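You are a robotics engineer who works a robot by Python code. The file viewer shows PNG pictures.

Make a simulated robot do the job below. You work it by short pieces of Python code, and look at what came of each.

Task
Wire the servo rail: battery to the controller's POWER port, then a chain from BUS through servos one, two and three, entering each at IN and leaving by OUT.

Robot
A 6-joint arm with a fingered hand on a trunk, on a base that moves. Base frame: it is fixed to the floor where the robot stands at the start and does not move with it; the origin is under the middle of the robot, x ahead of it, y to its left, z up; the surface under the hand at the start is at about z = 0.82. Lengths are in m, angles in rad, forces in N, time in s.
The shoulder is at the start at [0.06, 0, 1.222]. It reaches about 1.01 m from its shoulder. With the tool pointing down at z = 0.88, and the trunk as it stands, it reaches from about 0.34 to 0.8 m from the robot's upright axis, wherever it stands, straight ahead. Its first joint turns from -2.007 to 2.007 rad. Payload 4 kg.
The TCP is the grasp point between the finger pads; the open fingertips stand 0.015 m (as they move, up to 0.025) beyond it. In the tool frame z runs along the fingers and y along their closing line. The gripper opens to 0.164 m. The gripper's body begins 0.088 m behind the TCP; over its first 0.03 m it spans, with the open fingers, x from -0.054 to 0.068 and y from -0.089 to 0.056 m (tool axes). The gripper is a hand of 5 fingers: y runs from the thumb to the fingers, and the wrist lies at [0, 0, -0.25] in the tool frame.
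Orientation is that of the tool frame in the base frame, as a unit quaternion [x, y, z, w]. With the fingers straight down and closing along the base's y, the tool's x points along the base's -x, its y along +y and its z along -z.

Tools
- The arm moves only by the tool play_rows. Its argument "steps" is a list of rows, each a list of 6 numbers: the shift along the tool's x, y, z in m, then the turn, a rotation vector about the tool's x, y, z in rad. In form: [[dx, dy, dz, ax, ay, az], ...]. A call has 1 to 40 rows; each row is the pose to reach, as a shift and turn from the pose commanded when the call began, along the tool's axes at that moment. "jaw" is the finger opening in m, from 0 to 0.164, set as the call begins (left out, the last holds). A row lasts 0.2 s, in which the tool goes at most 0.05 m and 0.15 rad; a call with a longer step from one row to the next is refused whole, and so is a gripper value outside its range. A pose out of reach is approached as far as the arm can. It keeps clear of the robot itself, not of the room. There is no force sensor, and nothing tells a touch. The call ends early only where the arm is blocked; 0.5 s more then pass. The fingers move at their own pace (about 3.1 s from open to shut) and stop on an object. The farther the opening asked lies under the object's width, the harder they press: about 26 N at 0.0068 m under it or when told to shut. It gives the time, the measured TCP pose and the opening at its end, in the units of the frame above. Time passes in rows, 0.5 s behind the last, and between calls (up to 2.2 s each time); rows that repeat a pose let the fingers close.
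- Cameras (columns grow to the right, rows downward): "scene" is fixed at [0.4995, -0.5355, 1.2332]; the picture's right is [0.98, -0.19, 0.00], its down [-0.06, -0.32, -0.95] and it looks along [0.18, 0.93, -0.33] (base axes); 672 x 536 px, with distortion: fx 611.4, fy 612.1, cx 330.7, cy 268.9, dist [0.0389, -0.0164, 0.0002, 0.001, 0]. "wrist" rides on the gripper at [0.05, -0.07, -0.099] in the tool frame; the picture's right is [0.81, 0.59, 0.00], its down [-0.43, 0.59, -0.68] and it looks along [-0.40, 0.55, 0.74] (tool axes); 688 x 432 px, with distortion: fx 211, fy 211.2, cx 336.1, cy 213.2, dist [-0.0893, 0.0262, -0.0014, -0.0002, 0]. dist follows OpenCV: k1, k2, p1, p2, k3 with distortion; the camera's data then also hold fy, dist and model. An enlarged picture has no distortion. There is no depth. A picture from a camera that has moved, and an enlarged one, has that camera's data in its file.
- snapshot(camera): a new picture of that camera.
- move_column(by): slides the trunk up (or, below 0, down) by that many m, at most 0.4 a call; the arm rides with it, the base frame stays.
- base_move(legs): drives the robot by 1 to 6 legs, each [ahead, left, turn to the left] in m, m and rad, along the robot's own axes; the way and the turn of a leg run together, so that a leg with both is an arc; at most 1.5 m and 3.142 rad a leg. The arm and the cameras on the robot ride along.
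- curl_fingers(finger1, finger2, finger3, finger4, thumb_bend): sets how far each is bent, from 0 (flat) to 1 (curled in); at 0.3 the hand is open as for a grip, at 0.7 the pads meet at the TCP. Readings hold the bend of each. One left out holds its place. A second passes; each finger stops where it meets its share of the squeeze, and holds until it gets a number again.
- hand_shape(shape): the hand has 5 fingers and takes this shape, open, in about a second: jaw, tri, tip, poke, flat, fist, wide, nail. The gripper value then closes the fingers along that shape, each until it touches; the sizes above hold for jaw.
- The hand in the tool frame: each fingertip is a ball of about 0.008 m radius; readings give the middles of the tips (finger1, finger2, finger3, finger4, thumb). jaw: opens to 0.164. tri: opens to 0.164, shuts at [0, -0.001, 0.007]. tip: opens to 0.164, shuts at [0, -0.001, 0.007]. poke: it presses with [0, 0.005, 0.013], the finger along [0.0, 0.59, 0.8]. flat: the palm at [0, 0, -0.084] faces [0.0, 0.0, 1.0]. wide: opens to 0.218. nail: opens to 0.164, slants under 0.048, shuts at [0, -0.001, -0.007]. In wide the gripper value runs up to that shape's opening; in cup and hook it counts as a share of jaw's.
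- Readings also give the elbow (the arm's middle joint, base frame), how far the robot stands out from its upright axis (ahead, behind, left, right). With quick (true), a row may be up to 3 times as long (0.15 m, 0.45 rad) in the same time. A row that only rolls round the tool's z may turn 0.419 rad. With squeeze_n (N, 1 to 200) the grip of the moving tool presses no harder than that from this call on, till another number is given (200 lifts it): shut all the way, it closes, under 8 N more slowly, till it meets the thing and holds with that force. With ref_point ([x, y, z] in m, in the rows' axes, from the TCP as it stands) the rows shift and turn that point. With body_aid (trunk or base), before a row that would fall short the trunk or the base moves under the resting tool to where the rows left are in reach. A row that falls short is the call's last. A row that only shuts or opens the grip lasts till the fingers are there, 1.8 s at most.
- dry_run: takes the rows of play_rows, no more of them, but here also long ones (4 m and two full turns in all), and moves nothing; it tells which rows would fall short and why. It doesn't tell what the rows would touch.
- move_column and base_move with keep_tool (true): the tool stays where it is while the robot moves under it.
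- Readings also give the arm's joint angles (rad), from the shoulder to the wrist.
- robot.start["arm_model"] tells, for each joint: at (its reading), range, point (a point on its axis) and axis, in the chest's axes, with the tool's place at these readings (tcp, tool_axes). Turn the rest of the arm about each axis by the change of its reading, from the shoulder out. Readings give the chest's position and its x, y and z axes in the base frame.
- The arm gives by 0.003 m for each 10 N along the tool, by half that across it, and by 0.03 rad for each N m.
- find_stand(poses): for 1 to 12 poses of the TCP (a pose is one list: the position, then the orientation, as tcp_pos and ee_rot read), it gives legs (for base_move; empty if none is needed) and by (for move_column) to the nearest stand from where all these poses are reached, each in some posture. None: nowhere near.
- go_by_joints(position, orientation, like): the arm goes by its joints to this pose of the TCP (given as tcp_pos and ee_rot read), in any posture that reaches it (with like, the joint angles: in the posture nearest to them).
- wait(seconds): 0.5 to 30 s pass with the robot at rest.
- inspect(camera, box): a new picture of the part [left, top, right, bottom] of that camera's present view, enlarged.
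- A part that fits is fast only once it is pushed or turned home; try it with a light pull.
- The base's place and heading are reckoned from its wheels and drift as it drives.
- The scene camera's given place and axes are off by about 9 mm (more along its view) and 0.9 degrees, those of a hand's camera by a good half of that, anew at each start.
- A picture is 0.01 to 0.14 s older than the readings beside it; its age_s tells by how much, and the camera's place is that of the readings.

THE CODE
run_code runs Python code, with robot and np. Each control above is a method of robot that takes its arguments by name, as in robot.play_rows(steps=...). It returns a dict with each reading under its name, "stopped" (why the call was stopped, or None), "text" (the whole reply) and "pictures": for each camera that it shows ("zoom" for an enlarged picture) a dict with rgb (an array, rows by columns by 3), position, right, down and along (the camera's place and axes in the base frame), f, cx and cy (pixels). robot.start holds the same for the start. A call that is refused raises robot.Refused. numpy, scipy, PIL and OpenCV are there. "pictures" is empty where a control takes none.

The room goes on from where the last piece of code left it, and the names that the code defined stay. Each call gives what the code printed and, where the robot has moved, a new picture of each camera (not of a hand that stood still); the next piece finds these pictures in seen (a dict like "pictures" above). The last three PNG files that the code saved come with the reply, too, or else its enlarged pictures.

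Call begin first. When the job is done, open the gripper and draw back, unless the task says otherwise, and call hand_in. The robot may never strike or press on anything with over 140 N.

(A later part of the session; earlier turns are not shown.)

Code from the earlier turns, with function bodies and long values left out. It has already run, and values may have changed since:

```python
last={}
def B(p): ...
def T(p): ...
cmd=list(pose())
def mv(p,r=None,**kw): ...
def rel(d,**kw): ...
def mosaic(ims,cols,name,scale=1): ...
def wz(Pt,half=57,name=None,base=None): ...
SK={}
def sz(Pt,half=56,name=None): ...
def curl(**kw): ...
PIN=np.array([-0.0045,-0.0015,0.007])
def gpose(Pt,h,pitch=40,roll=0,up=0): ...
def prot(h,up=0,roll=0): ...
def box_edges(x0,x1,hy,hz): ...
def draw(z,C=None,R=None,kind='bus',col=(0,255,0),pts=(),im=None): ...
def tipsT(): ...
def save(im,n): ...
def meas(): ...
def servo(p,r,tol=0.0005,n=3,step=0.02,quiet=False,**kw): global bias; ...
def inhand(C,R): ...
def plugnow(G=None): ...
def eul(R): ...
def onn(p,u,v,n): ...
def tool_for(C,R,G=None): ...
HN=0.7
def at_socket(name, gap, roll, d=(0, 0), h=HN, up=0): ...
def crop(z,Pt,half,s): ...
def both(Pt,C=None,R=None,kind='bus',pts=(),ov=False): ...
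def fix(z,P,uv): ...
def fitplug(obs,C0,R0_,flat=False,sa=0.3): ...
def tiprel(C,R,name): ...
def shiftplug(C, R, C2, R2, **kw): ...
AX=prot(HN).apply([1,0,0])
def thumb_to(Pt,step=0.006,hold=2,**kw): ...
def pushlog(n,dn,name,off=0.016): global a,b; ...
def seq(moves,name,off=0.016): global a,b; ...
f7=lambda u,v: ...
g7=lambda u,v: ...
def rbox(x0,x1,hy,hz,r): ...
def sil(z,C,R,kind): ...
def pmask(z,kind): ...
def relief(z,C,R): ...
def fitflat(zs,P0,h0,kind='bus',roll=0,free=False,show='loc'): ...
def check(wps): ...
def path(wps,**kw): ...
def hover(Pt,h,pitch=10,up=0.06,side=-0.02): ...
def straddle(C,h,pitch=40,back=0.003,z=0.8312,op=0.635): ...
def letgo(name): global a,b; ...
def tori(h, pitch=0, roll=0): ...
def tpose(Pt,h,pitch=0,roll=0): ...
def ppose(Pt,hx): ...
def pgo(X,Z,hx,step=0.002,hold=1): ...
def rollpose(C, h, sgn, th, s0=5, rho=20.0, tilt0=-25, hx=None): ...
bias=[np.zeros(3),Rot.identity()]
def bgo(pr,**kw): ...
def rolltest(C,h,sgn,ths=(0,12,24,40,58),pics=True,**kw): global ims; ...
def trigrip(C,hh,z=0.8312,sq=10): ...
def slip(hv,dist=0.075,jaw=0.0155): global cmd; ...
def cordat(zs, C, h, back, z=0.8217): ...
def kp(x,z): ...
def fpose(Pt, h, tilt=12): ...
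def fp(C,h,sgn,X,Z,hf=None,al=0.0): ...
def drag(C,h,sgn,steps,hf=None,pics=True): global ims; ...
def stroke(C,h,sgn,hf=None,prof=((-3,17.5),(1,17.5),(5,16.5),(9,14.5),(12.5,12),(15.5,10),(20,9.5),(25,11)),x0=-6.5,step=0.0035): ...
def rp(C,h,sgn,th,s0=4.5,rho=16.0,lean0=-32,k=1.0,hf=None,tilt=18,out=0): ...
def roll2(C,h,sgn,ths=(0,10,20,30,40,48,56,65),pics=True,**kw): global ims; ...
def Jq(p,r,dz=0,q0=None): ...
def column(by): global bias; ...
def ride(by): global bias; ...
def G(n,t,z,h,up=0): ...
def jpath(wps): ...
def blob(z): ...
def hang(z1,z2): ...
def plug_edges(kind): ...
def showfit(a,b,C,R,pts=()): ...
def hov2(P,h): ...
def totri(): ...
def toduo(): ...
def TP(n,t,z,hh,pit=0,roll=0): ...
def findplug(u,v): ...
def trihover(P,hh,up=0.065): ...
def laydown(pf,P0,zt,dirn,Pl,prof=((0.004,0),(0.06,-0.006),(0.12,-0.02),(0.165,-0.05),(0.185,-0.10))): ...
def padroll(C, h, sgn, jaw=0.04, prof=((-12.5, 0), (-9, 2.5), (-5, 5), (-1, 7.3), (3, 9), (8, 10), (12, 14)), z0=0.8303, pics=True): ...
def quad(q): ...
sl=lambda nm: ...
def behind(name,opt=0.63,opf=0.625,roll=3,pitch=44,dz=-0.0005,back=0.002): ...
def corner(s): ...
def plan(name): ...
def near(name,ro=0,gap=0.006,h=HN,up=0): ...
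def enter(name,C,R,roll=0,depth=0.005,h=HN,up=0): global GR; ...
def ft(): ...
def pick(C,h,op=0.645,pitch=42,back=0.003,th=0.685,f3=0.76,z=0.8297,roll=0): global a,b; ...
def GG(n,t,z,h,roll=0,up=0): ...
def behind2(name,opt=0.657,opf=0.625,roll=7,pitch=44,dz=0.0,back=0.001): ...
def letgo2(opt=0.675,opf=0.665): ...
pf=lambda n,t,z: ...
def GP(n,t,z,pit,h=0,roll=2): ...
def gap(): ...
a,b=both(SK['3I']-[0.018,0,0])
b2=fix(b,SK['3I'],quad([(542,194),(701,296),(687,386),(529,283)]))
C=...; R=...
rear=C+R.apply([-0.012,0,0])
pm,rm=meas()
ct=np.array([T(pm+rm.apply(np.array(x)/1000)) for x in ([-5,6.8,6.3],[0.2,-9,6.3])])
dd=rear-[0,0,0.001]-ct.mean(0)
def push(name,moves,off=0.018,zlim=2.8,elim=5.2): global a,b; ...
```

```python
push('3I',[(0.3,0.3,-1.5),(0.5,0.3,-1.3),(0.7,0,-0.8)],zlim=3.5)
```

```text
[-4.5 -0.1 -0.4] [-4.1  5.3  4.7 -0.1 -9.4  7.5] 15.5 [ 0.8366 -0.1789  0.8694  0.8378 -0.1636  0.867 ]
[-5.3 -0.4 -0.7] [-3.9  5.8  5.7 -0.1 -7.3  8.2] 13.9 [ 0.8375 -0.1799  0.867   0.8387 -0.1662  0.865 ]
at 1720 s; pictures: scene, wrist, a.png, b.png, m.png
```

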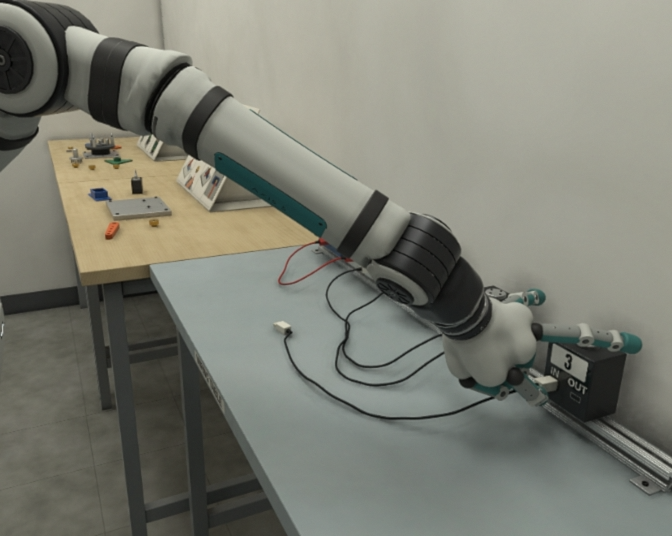

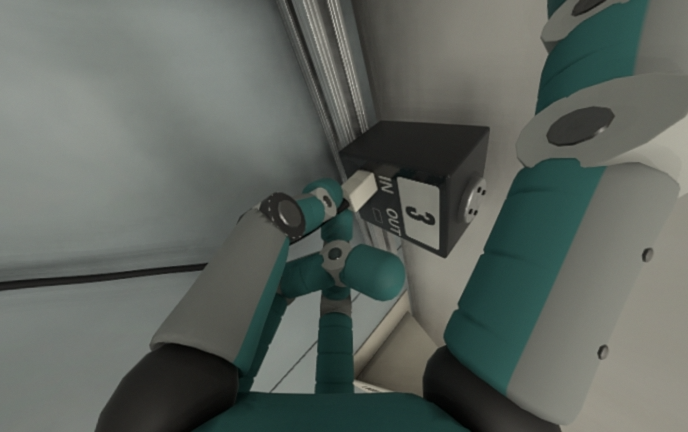

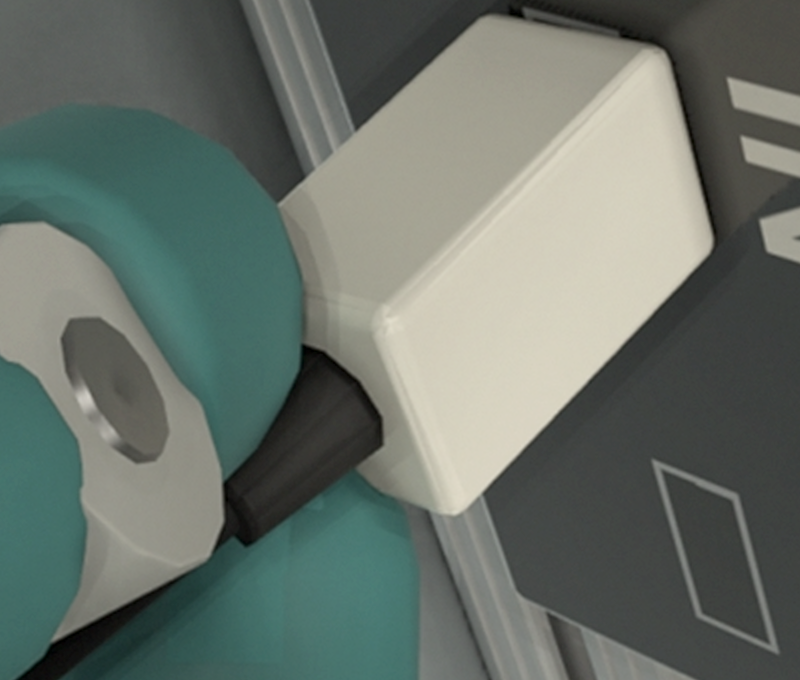

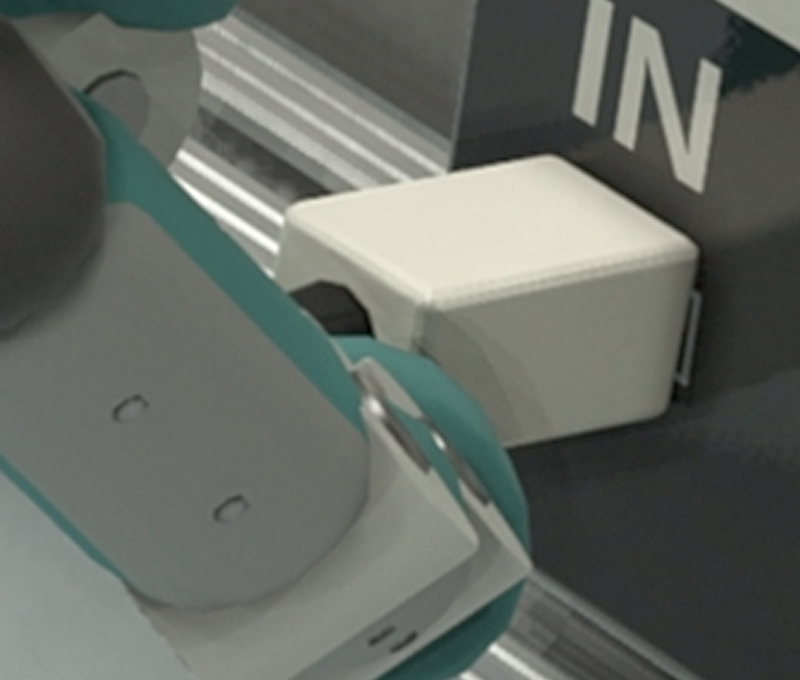

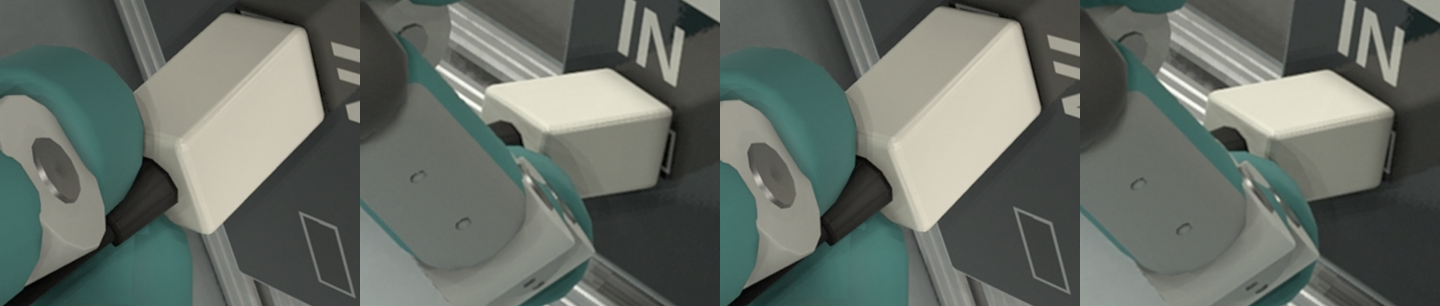

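```python
push('3I',[(0,0,-1.2),(0,0,-1.0)],zlim=3.5,elim=6)
```

```text
[-4.9 -0.4  0.3] [-3.5  5.6  5.7  0.5 -7.4  8.1] 13.8 [ 0.8383 -0.179   0.8671  0.8396 -0.1654  0.8654]
[-5.3 -0.  -0.5] [-3.5  5.6  5.7  0.5 -7.4  8.1] 13.8 [ 0.8374 -0.1782  0.8652  0.8387 -0.1646  0.8635]
at 1722 s; pictures: scene, wrist, a.png, b.png, m.png
```

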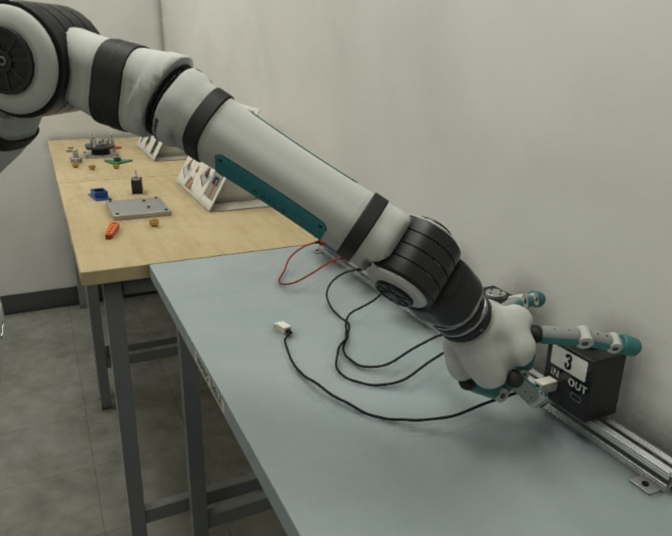

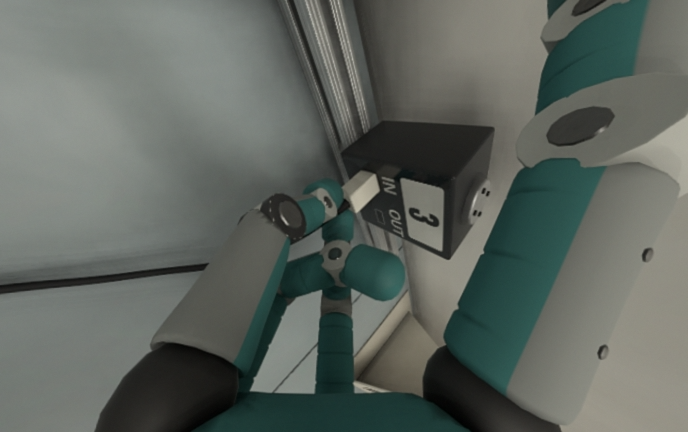

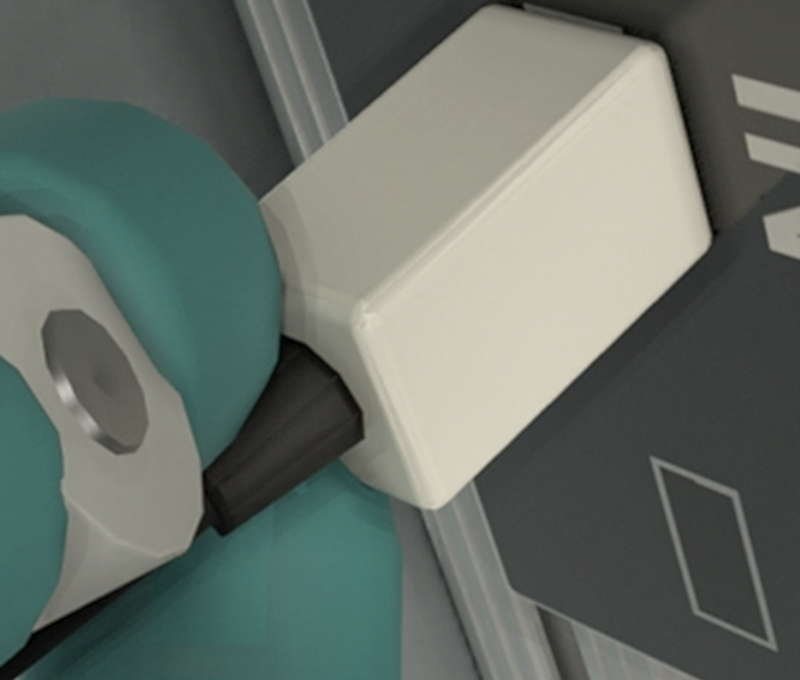

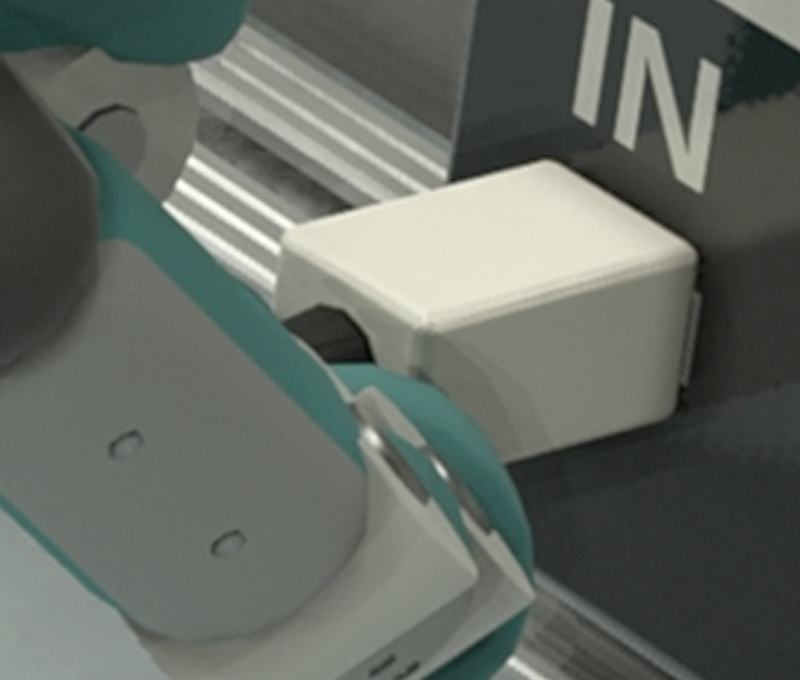

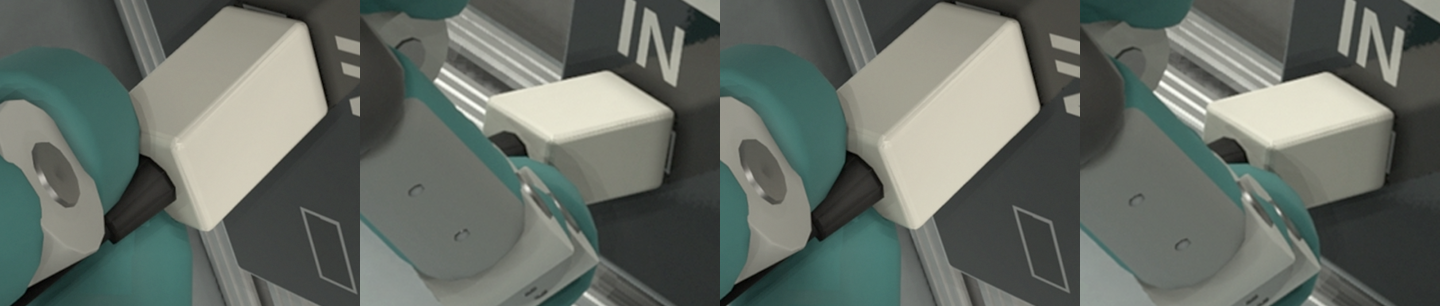

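```python
rel(-AX*0.002,step=0.002,hold=0,quiet=True)
letgo2(0.66,0.65)
a,b=both(SK['3I']-[0.018,0,0])
```

```text
[-11.1  15.    6.3   0.7 -16.6   6.3]
[-10.   14.9   7.7   0.7 -16.6   6.3]
at 1727 s; pictures: scene, wrist, a.png, b.png
```

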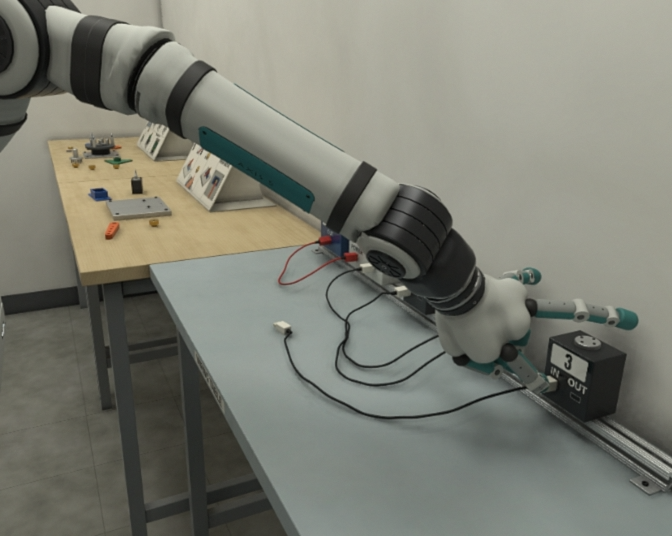

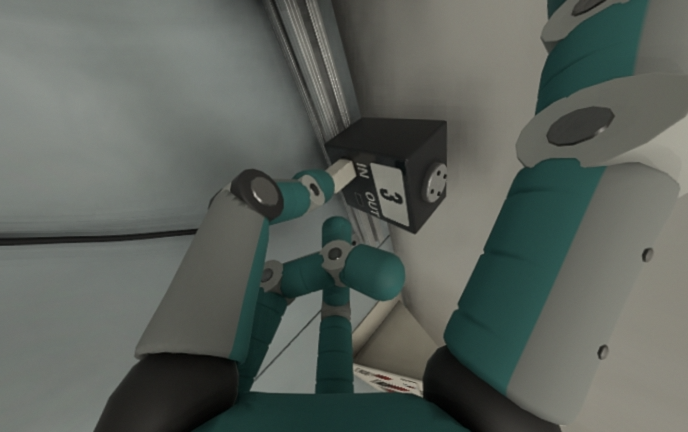

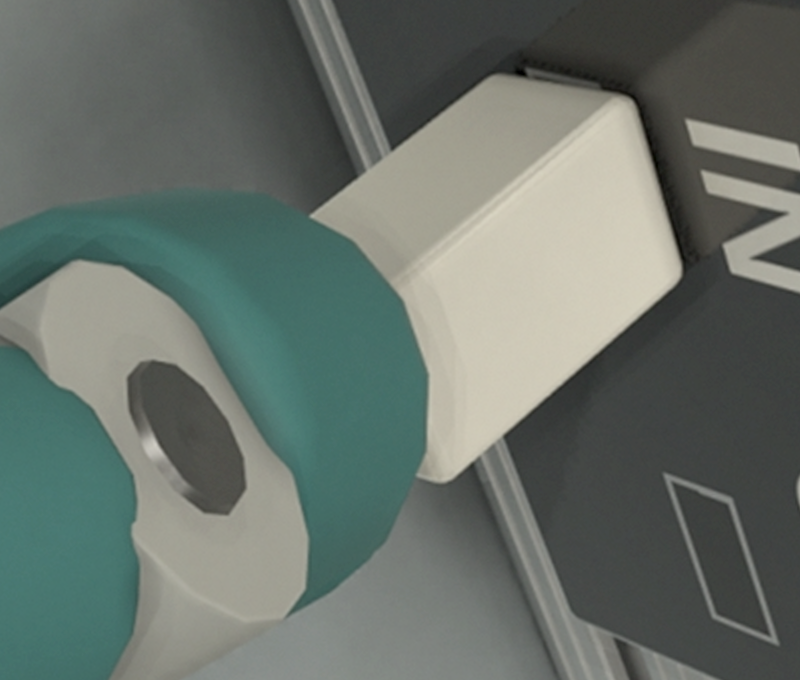

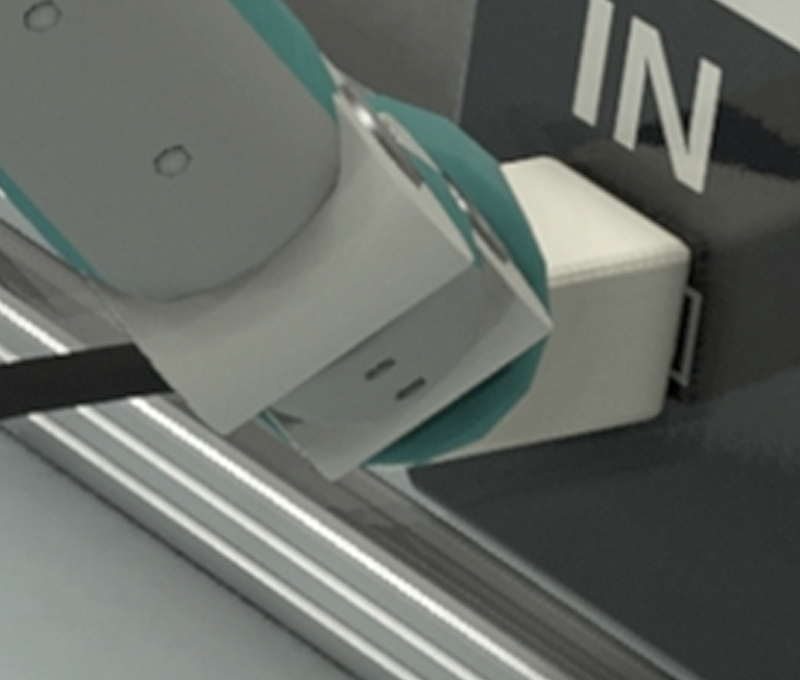

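```python
Px=findplug(282,327); print(Px)
wps=[GG(0.77,-0.15,0.94,0),GG(0.68,0.03,0.95,55,0,-4)]; jpath(wps+[hov2(Px,100),gpose(Px,98,43)]); check(wps)
path(wps,step=0.03,astep=0.1,hold=0,quiet=True)
curl(thumb_bend=0.645,finger3=0.645)
save(sz(Px,30)['rgb'],'z')
```

```text
[0.6579 0.1844 0.826 ]
[ 0.7685 -0.15    0.9483] [ 0.66  0.42  1.64  0.85  0.6  -0.01] 0.0 minJ5 0.59
[0.6795 0.0293 0.9584] [ 0.6   0.31  1.75  0.76  1.2  -0.63] 0.0 minJ5 0.73
[0.687  0.1352 0.8944] [ 0.36  0.57  1.52  0.56  1.45 -1.02] 0.0 minJ5 1.27
[0.6582 0.1832 0.8344] [ 0.32  0.57  1.72  0.68  1.31 -1.11] 0.0 minJ5 1.31
at 1731 s; pictures: scene, wrist, z.png
```

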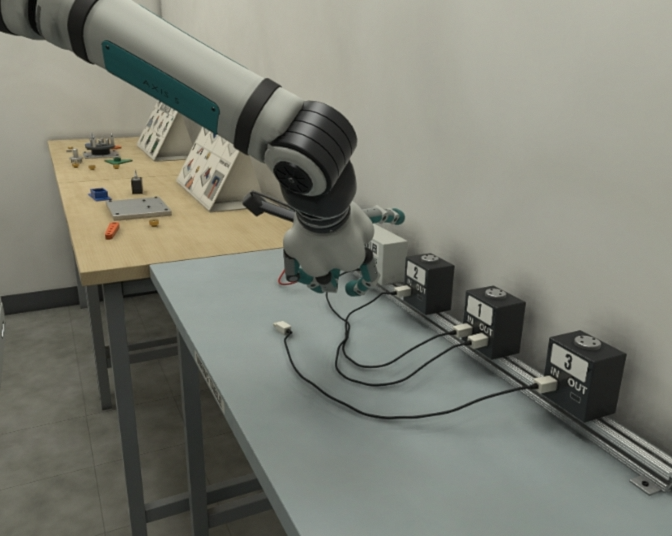

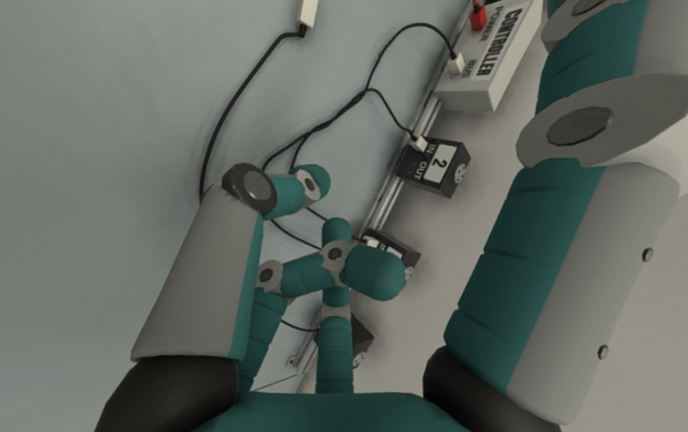

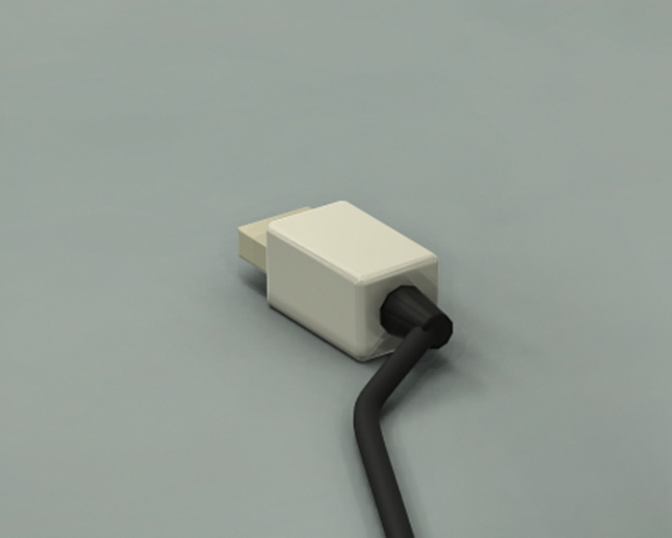

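```python
column(0.12)
jpath([hov2(Px,100),gpose(Px,98,43)]); check([hov2(Px,100)])
mv(*hov2(Px,100),hold=2,astep=0.1)
Cx,Rx=fitflat([wz(Px,57),sz(Px)],Px,100,'bus',roll=90); hx=eul(Rx)[0]
```

```text
chest [0.0502, 0.2104, 1.0976]
[0.687  0.1352 0.8944] [ 0.36  0.74  1.56  0.59  1.27 -1.15] 0.0 minJ5 1.09
[0.6582 0.1832 0.8344] [ 0.33  0.8   1.7   0.73  1.16 -1.26] 0.0 minJ5 1.16
  at [0.6875 0.134  0.8952] err mm [ 0.5 -1.1  0.8] deg [ 0.14 -0.19  0.26] w 0.0982
plug [0.6586 0.1789 0.826 ] h,up,roll [104.1   0.   90. ] misfit 0.068
at 1736 s; pictures: scene, wrist, loc.png
```

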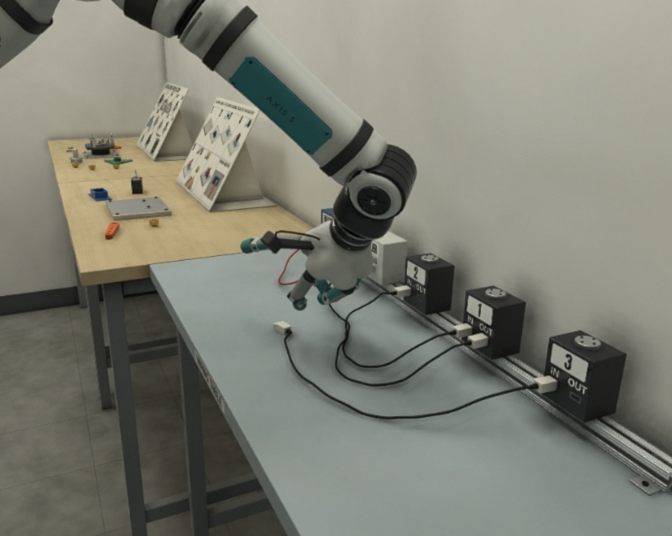

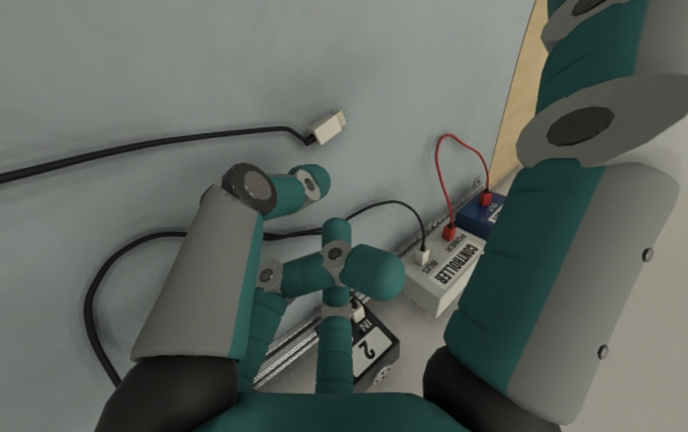

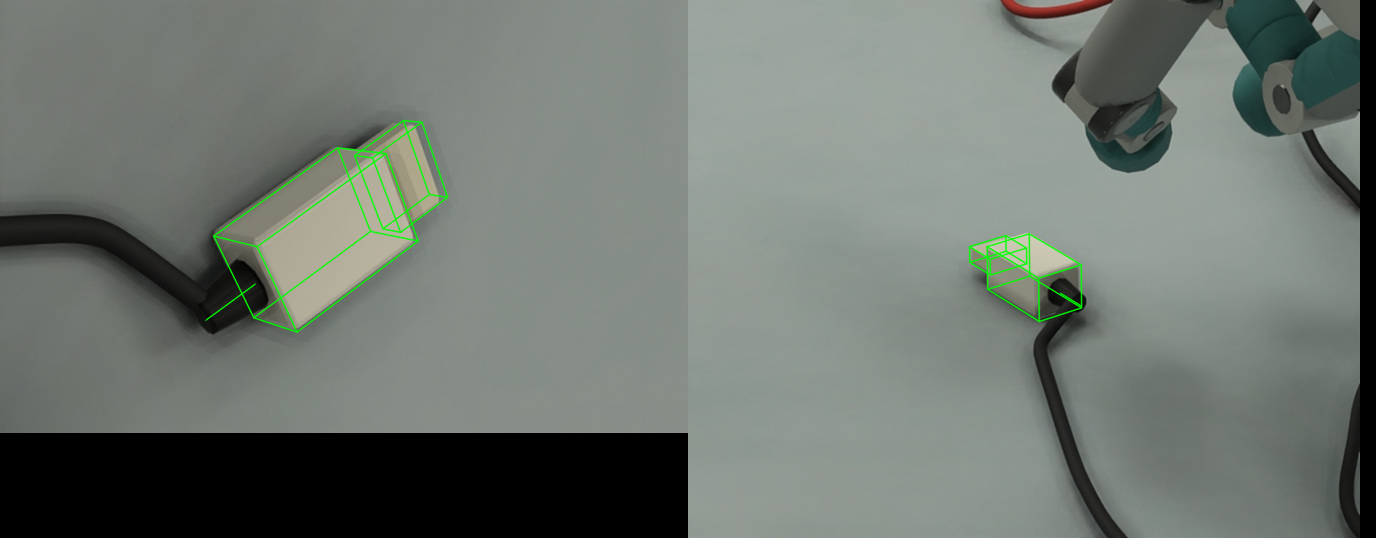

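```python
pick(Cx,hx,op=0.652,th=0.688,pitch=39,back=0.002,z=0.8290); print(gap())
```

```text
J [ 0.31  0.78  0.    1.68  0.64  1.15 -1.24] [0.5785 0.2279 0.904  0.713  0.2567 0.9048]
  pinch at [0.6596 0.1764 0.8343] err mm [ 0.5 -0.5  0.8] deg [-0.28  0.03 -0.07] its 3 bias [0.1 0.1 0.7]
   z 0.8332 cmd 0.8325 defl 0.0
   z 0.8315 cmd 0.8315 defl 0.0
   z 0.8313 cmd 0.8305 defl 0.0
   z 0.8309 cmd 0.8295 defl 1.8
   z 0.8306 cmd 0.8285 defl 0.9
[0.06, 0.03, 0.71, 1.0, 0.65] [ -2.9   9.4   4.7   0.3 -15.9   4.5]
[0.06, 0.03, 0.71, 1.0, 0.64] [ -2.9   9.4   4.7   0.3 -15.9   4.5]
25.502352832630955
at 1747 s; pictures: scene, wrist, a.png, b.png, m.png
```

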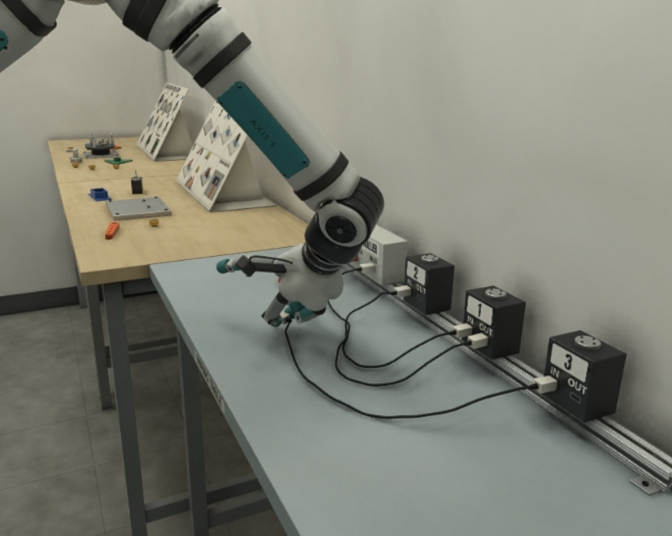

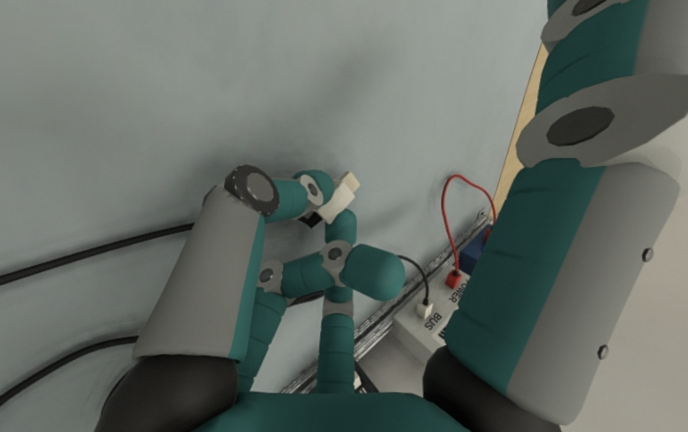

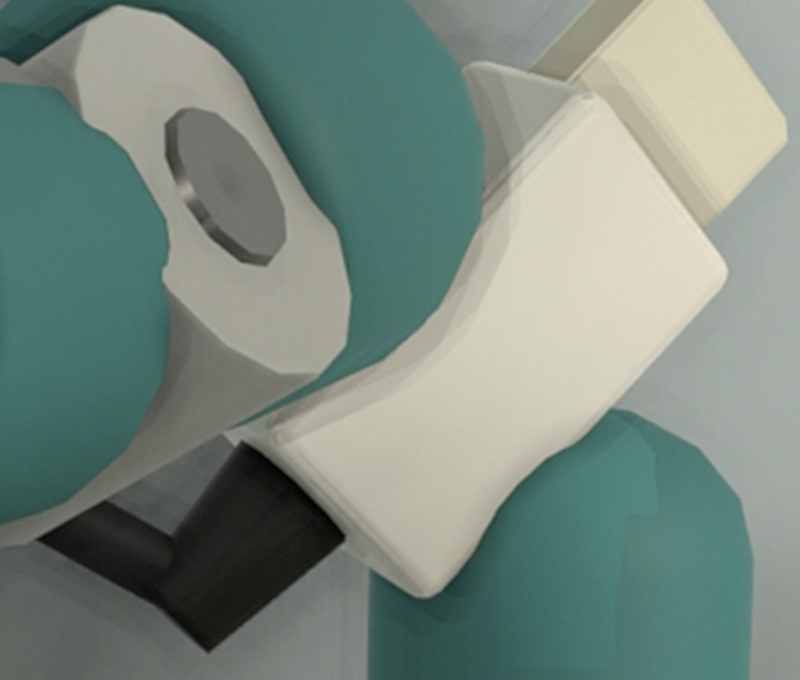

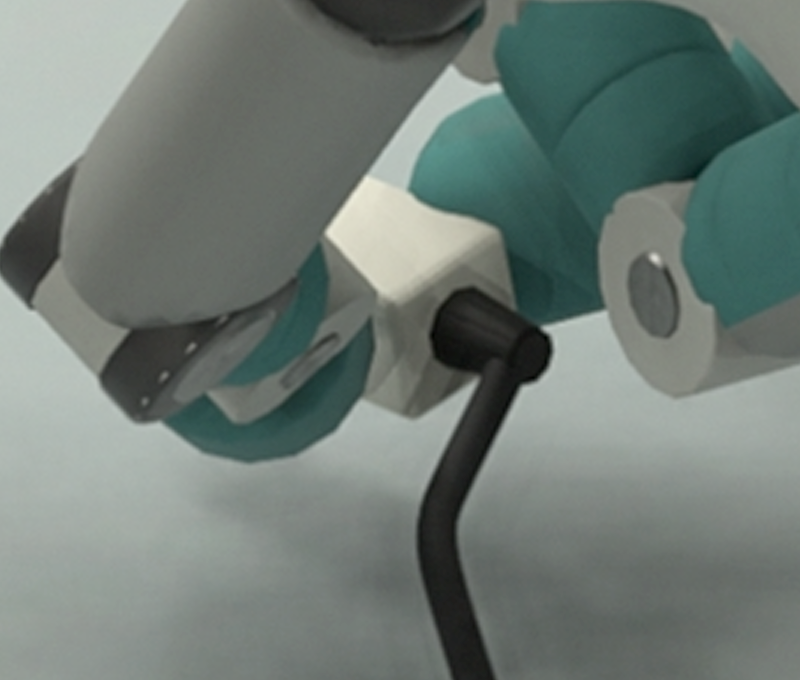

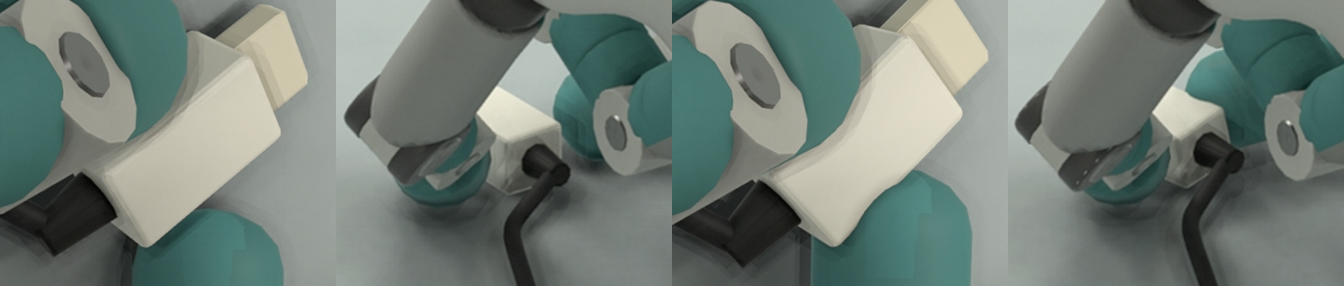

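```python
def GQ(n,t,z,h,roll=0,pit=40): return gpose(np.array([n,t,z]),h,pit,roll,0)
w=GQ(0.675,0.16,0.90,65); check([w]); mv(*w,step=0.012,astep=0.08,hold=0,quiet=True)
column(0.95-last['chest position'][2])
w=GQ(0.77,0.112,0.885,0,15); jpath([w,GQ(0.84,0.114,0.87,0,15)]); check([w])
mv(*w,step=0.012,astep=0.08,hold=2)
Pp=T(cmd[0]+cmd[1].apply(PIN)); a,b=both(Pp+[0.010,0.004,0]); print(ft())
```

```text
chest [0.049, 0.2092, 0.954]
[0.7691 0.1098 0.8931] [0.28 0.24 1.96 0.95 0.47 0.3 ] 0.0 minJ5 0.47
[0.8391 0.1118 0.8781] [0.24 0.43 1.74 0.88 0.46 0.41] 0.0 minJ5 0.46
  at [0.7691 0.1101 0.8944] err mm [-0.1  0.3  1.3] deg [-0.18 -0.07 -0.  ] w 0.0988
[ -2.9   9.4   4.7   0.3 -15.9   4.5]
at 1756 s; pictures: scene, wrist, a.png, b.png
```

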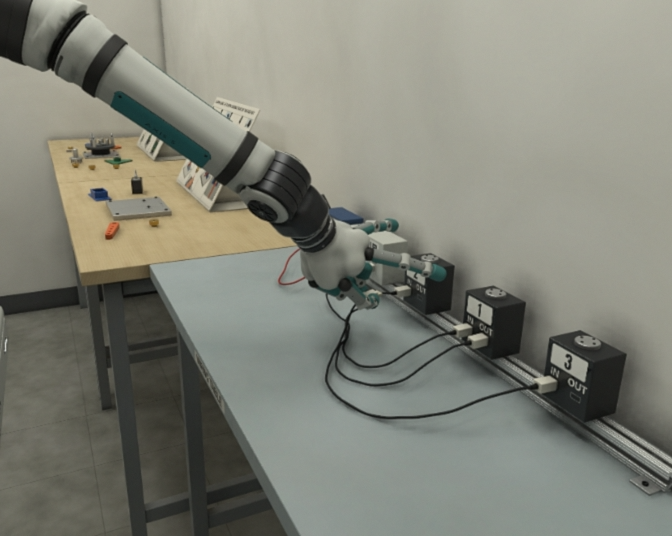

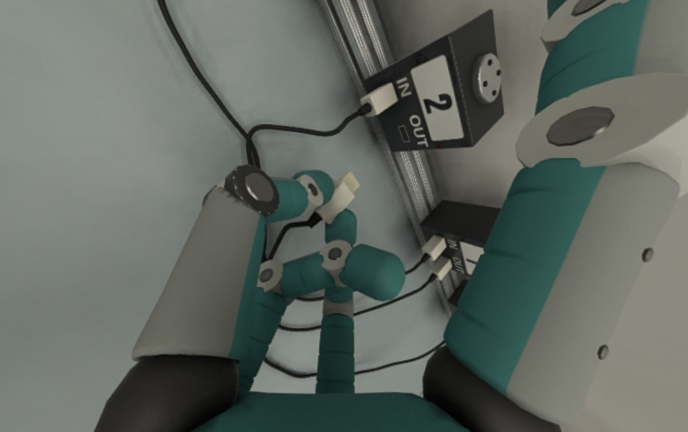

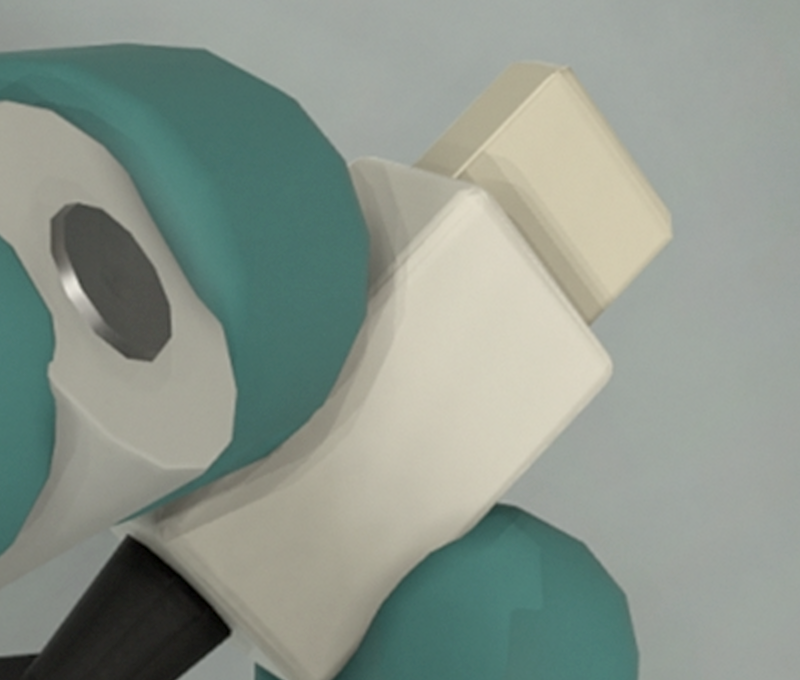

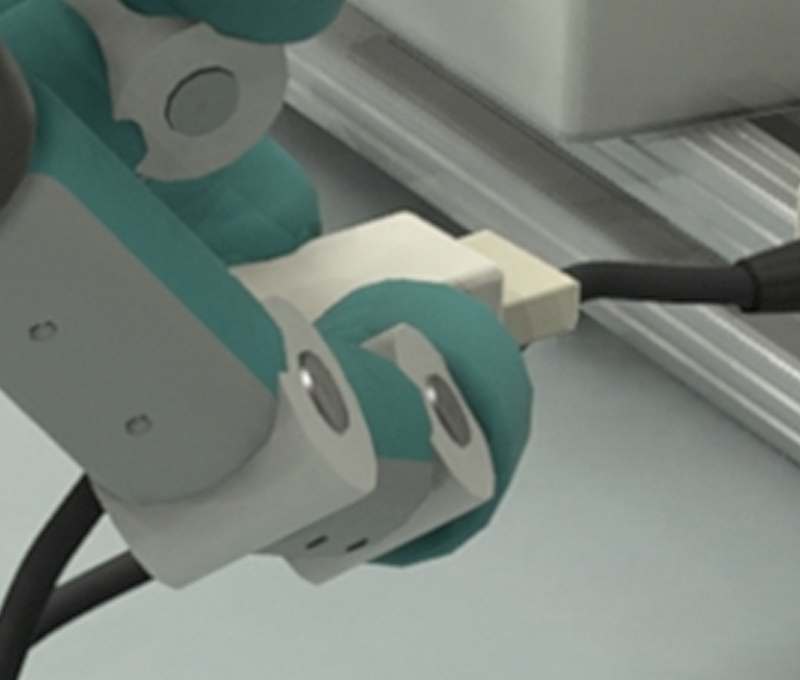

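```python
C,R=fitplug([(a,{'FTL':(478,187),'FTR':(616,368),'RTL':(155,528),'FBL':(365,153),'bTL':(569,65),'bTR':(674,227),'bBL':(520,60),'eTL':(380,288),'eTR':(510,490)}),(b,{'FTL':(407,209),'FTR':(503,271),'RTL':(226,266),'bTL':(488,229),'bTR':(580,283),'bBR':(578,329)})],Pp,prot(5,0,0),sa=1)
showfit(a,b,C,R); GR=inhand(C,R); plan('2O')
print('tips in plug frame',np.round(R.inv().apply(tipsT()[[2,4]]-C)*1000,1))
```

```text
plug [0.7745 0.1152 0.8869] h,up,roll [10.7  0.8  3.1] rms mm 0.68
[[0.9179 0.1505 0.9572]
 [0.8941 0.0176 0.9303]
 [0.8447 0.1004 0.8718]
 [0.8272 0.1031 0.9252]
 [0.8454 0.1258 0.8739]] ([0.17, 0.41, 1.77, 0.53, 0.3, 0.88], np.float64(0.0))
z [ 0.6587  0.0392 -0.7513] cam [0.8111 0.1782 0.9844]
tips in plug frame [[ -4.8 -13.    2.4]
 [ -3.8  12.4   4.6]]
at 1756 s; pictures: m.png
```

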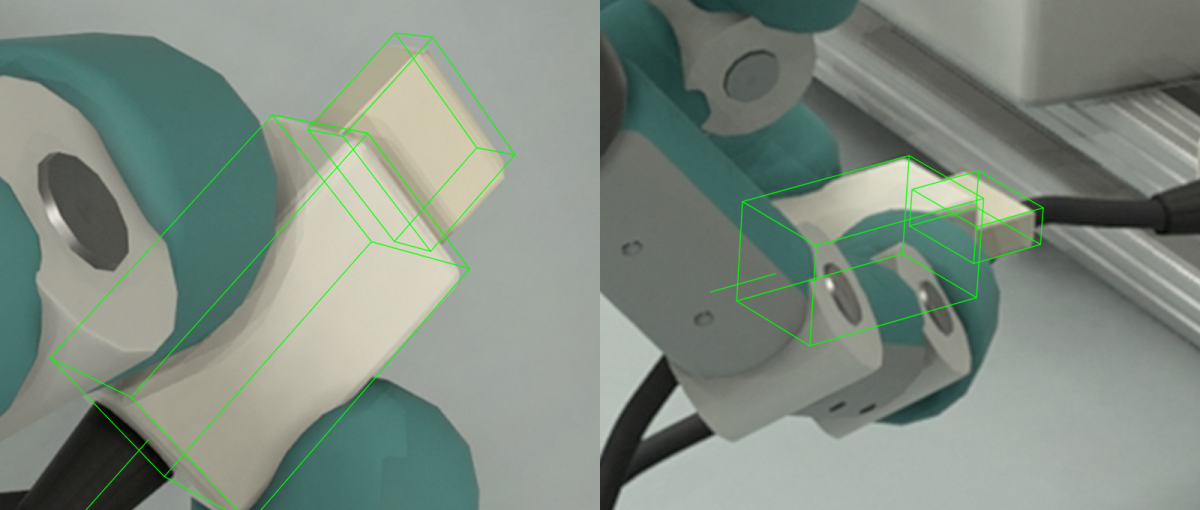

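```python
a,b=near('2O',0,gap=0.010,h=HN+1); C,R=plugnow(); print(C,eul(R))
save(wz(SK['2O']+[-0.025,0.016,0],80)['rgb'],'z')
```

```text
tips at half depth [0.9173 0.1513 0.9572 0.8958 0.0181 0.9303] [0.18 0.41 0.   1.76 0.57 0.31 0.82]
  pinch at [0.8304 0.1099 0.8692] err mm [ 1.  -0.7  0.2] deg [-0.14 -0.05 -0.23] its 2 bias [-0.1 -0.   0.5]
[ -2.9   9.4   4.7   0.3 -15.9   4.5]
[0.8348 0.1125 0.8699] [ 1.5  0.  -0.1]
at 1759 s; pictures: scene, wrist, a.png, b.png, z.png
```

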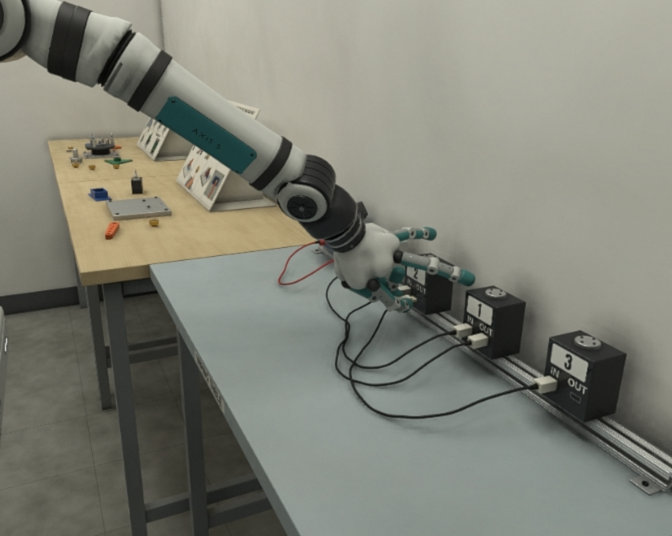

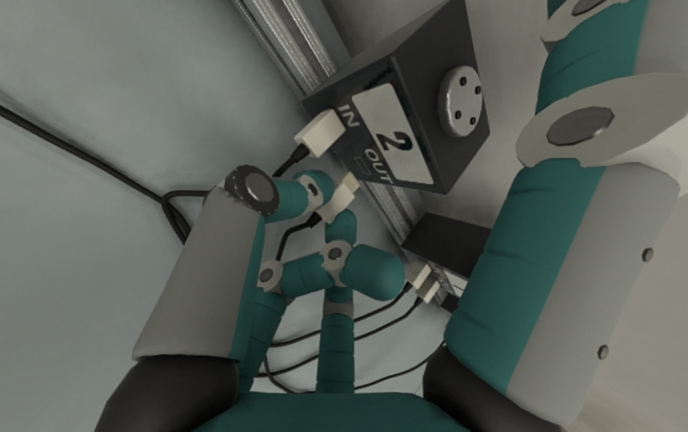

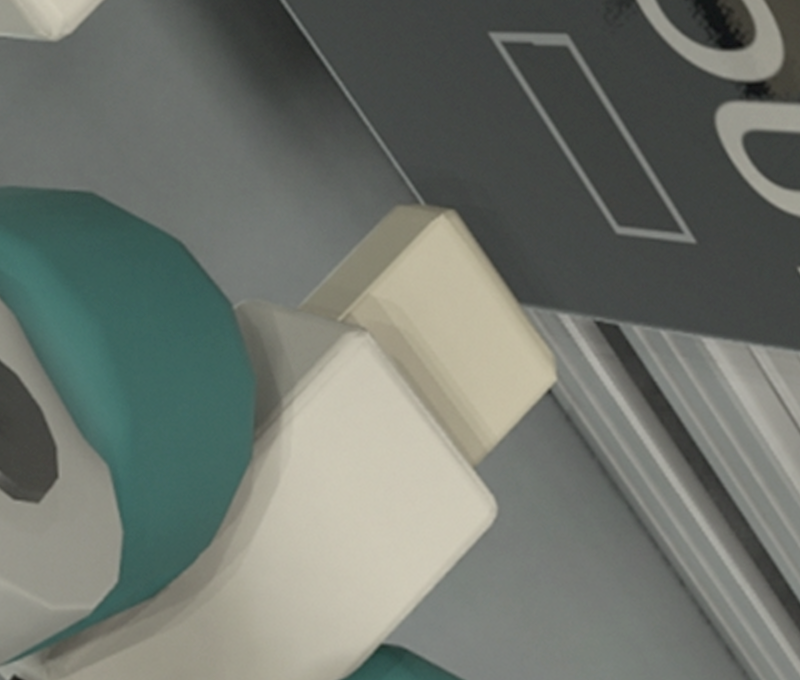

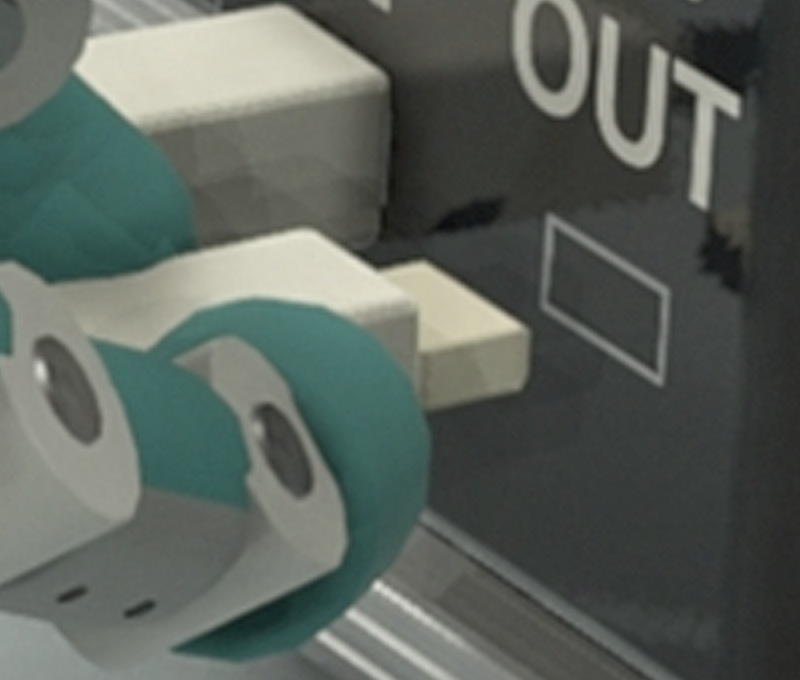

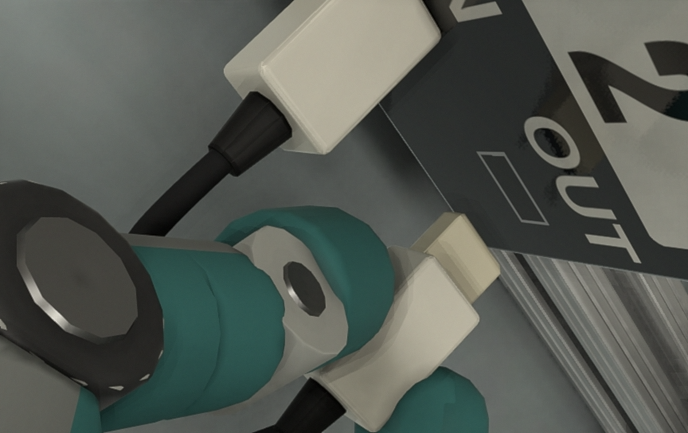

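```python
a2=fix(a,SK['2O'],quad([(489,33),(570,35),(696,243),(616,234)])); b2=fix(b,SK['2O'],quad([(549,213),(669,290),(662,385),(543,305)]))
C,R=fitplug([(a2,{'FTL':(363,328),'FTR':(500,510),'FBL':(250,296),'bTL':(453,209),'bTR':(558,370),'bBL':(405,203),'eTL':(265,430),'eTR':(395,632)}),(b2,{'FTL':(307,226),'FTR':(418,302),'bTL':(424,259),'bTR':(529,329),'bBR':(526,386),'eTL':(180,257)})],C,R,sa=0.1)
d=tiprel(C,R,'2O'); showfit(a2,b2,C,R,pts=sl('2O'))
if np.abs(d[1:]).max()<3 and abs(eul(R)[2])<7: enter('2O',C,R,roll=0,depth=0.0045,up=0)
print(np.round(tipsT(),4))
```

```text
shift mm [-0.3  0.2 -0.3]
  shift mm [ 0.1 -0.3 -0.4]
plug [0.8345 0.1128 0.8696] h,up,roll [ 1.1  0.5 -0.5] rms mm 0.41
  tip rel socket (in, left, up) mm [-9.3 -0.8  0.2]
0 err [0.4 0.2 0.7] tips [ -2.9   9.4   4.7   0.3 -15.9   4.5]
[[0.9168 0.1511 0.9578]
 [0.8936 0.0183 0.9303]
 [0.8433 0.1012 0.8726]
 [0.8262 0.1034 0.9262]
 [0.8438 0.1265 0.875 ]]
at 1763 s; pictures: scene, wrist, m.png, a.png, b.png
```

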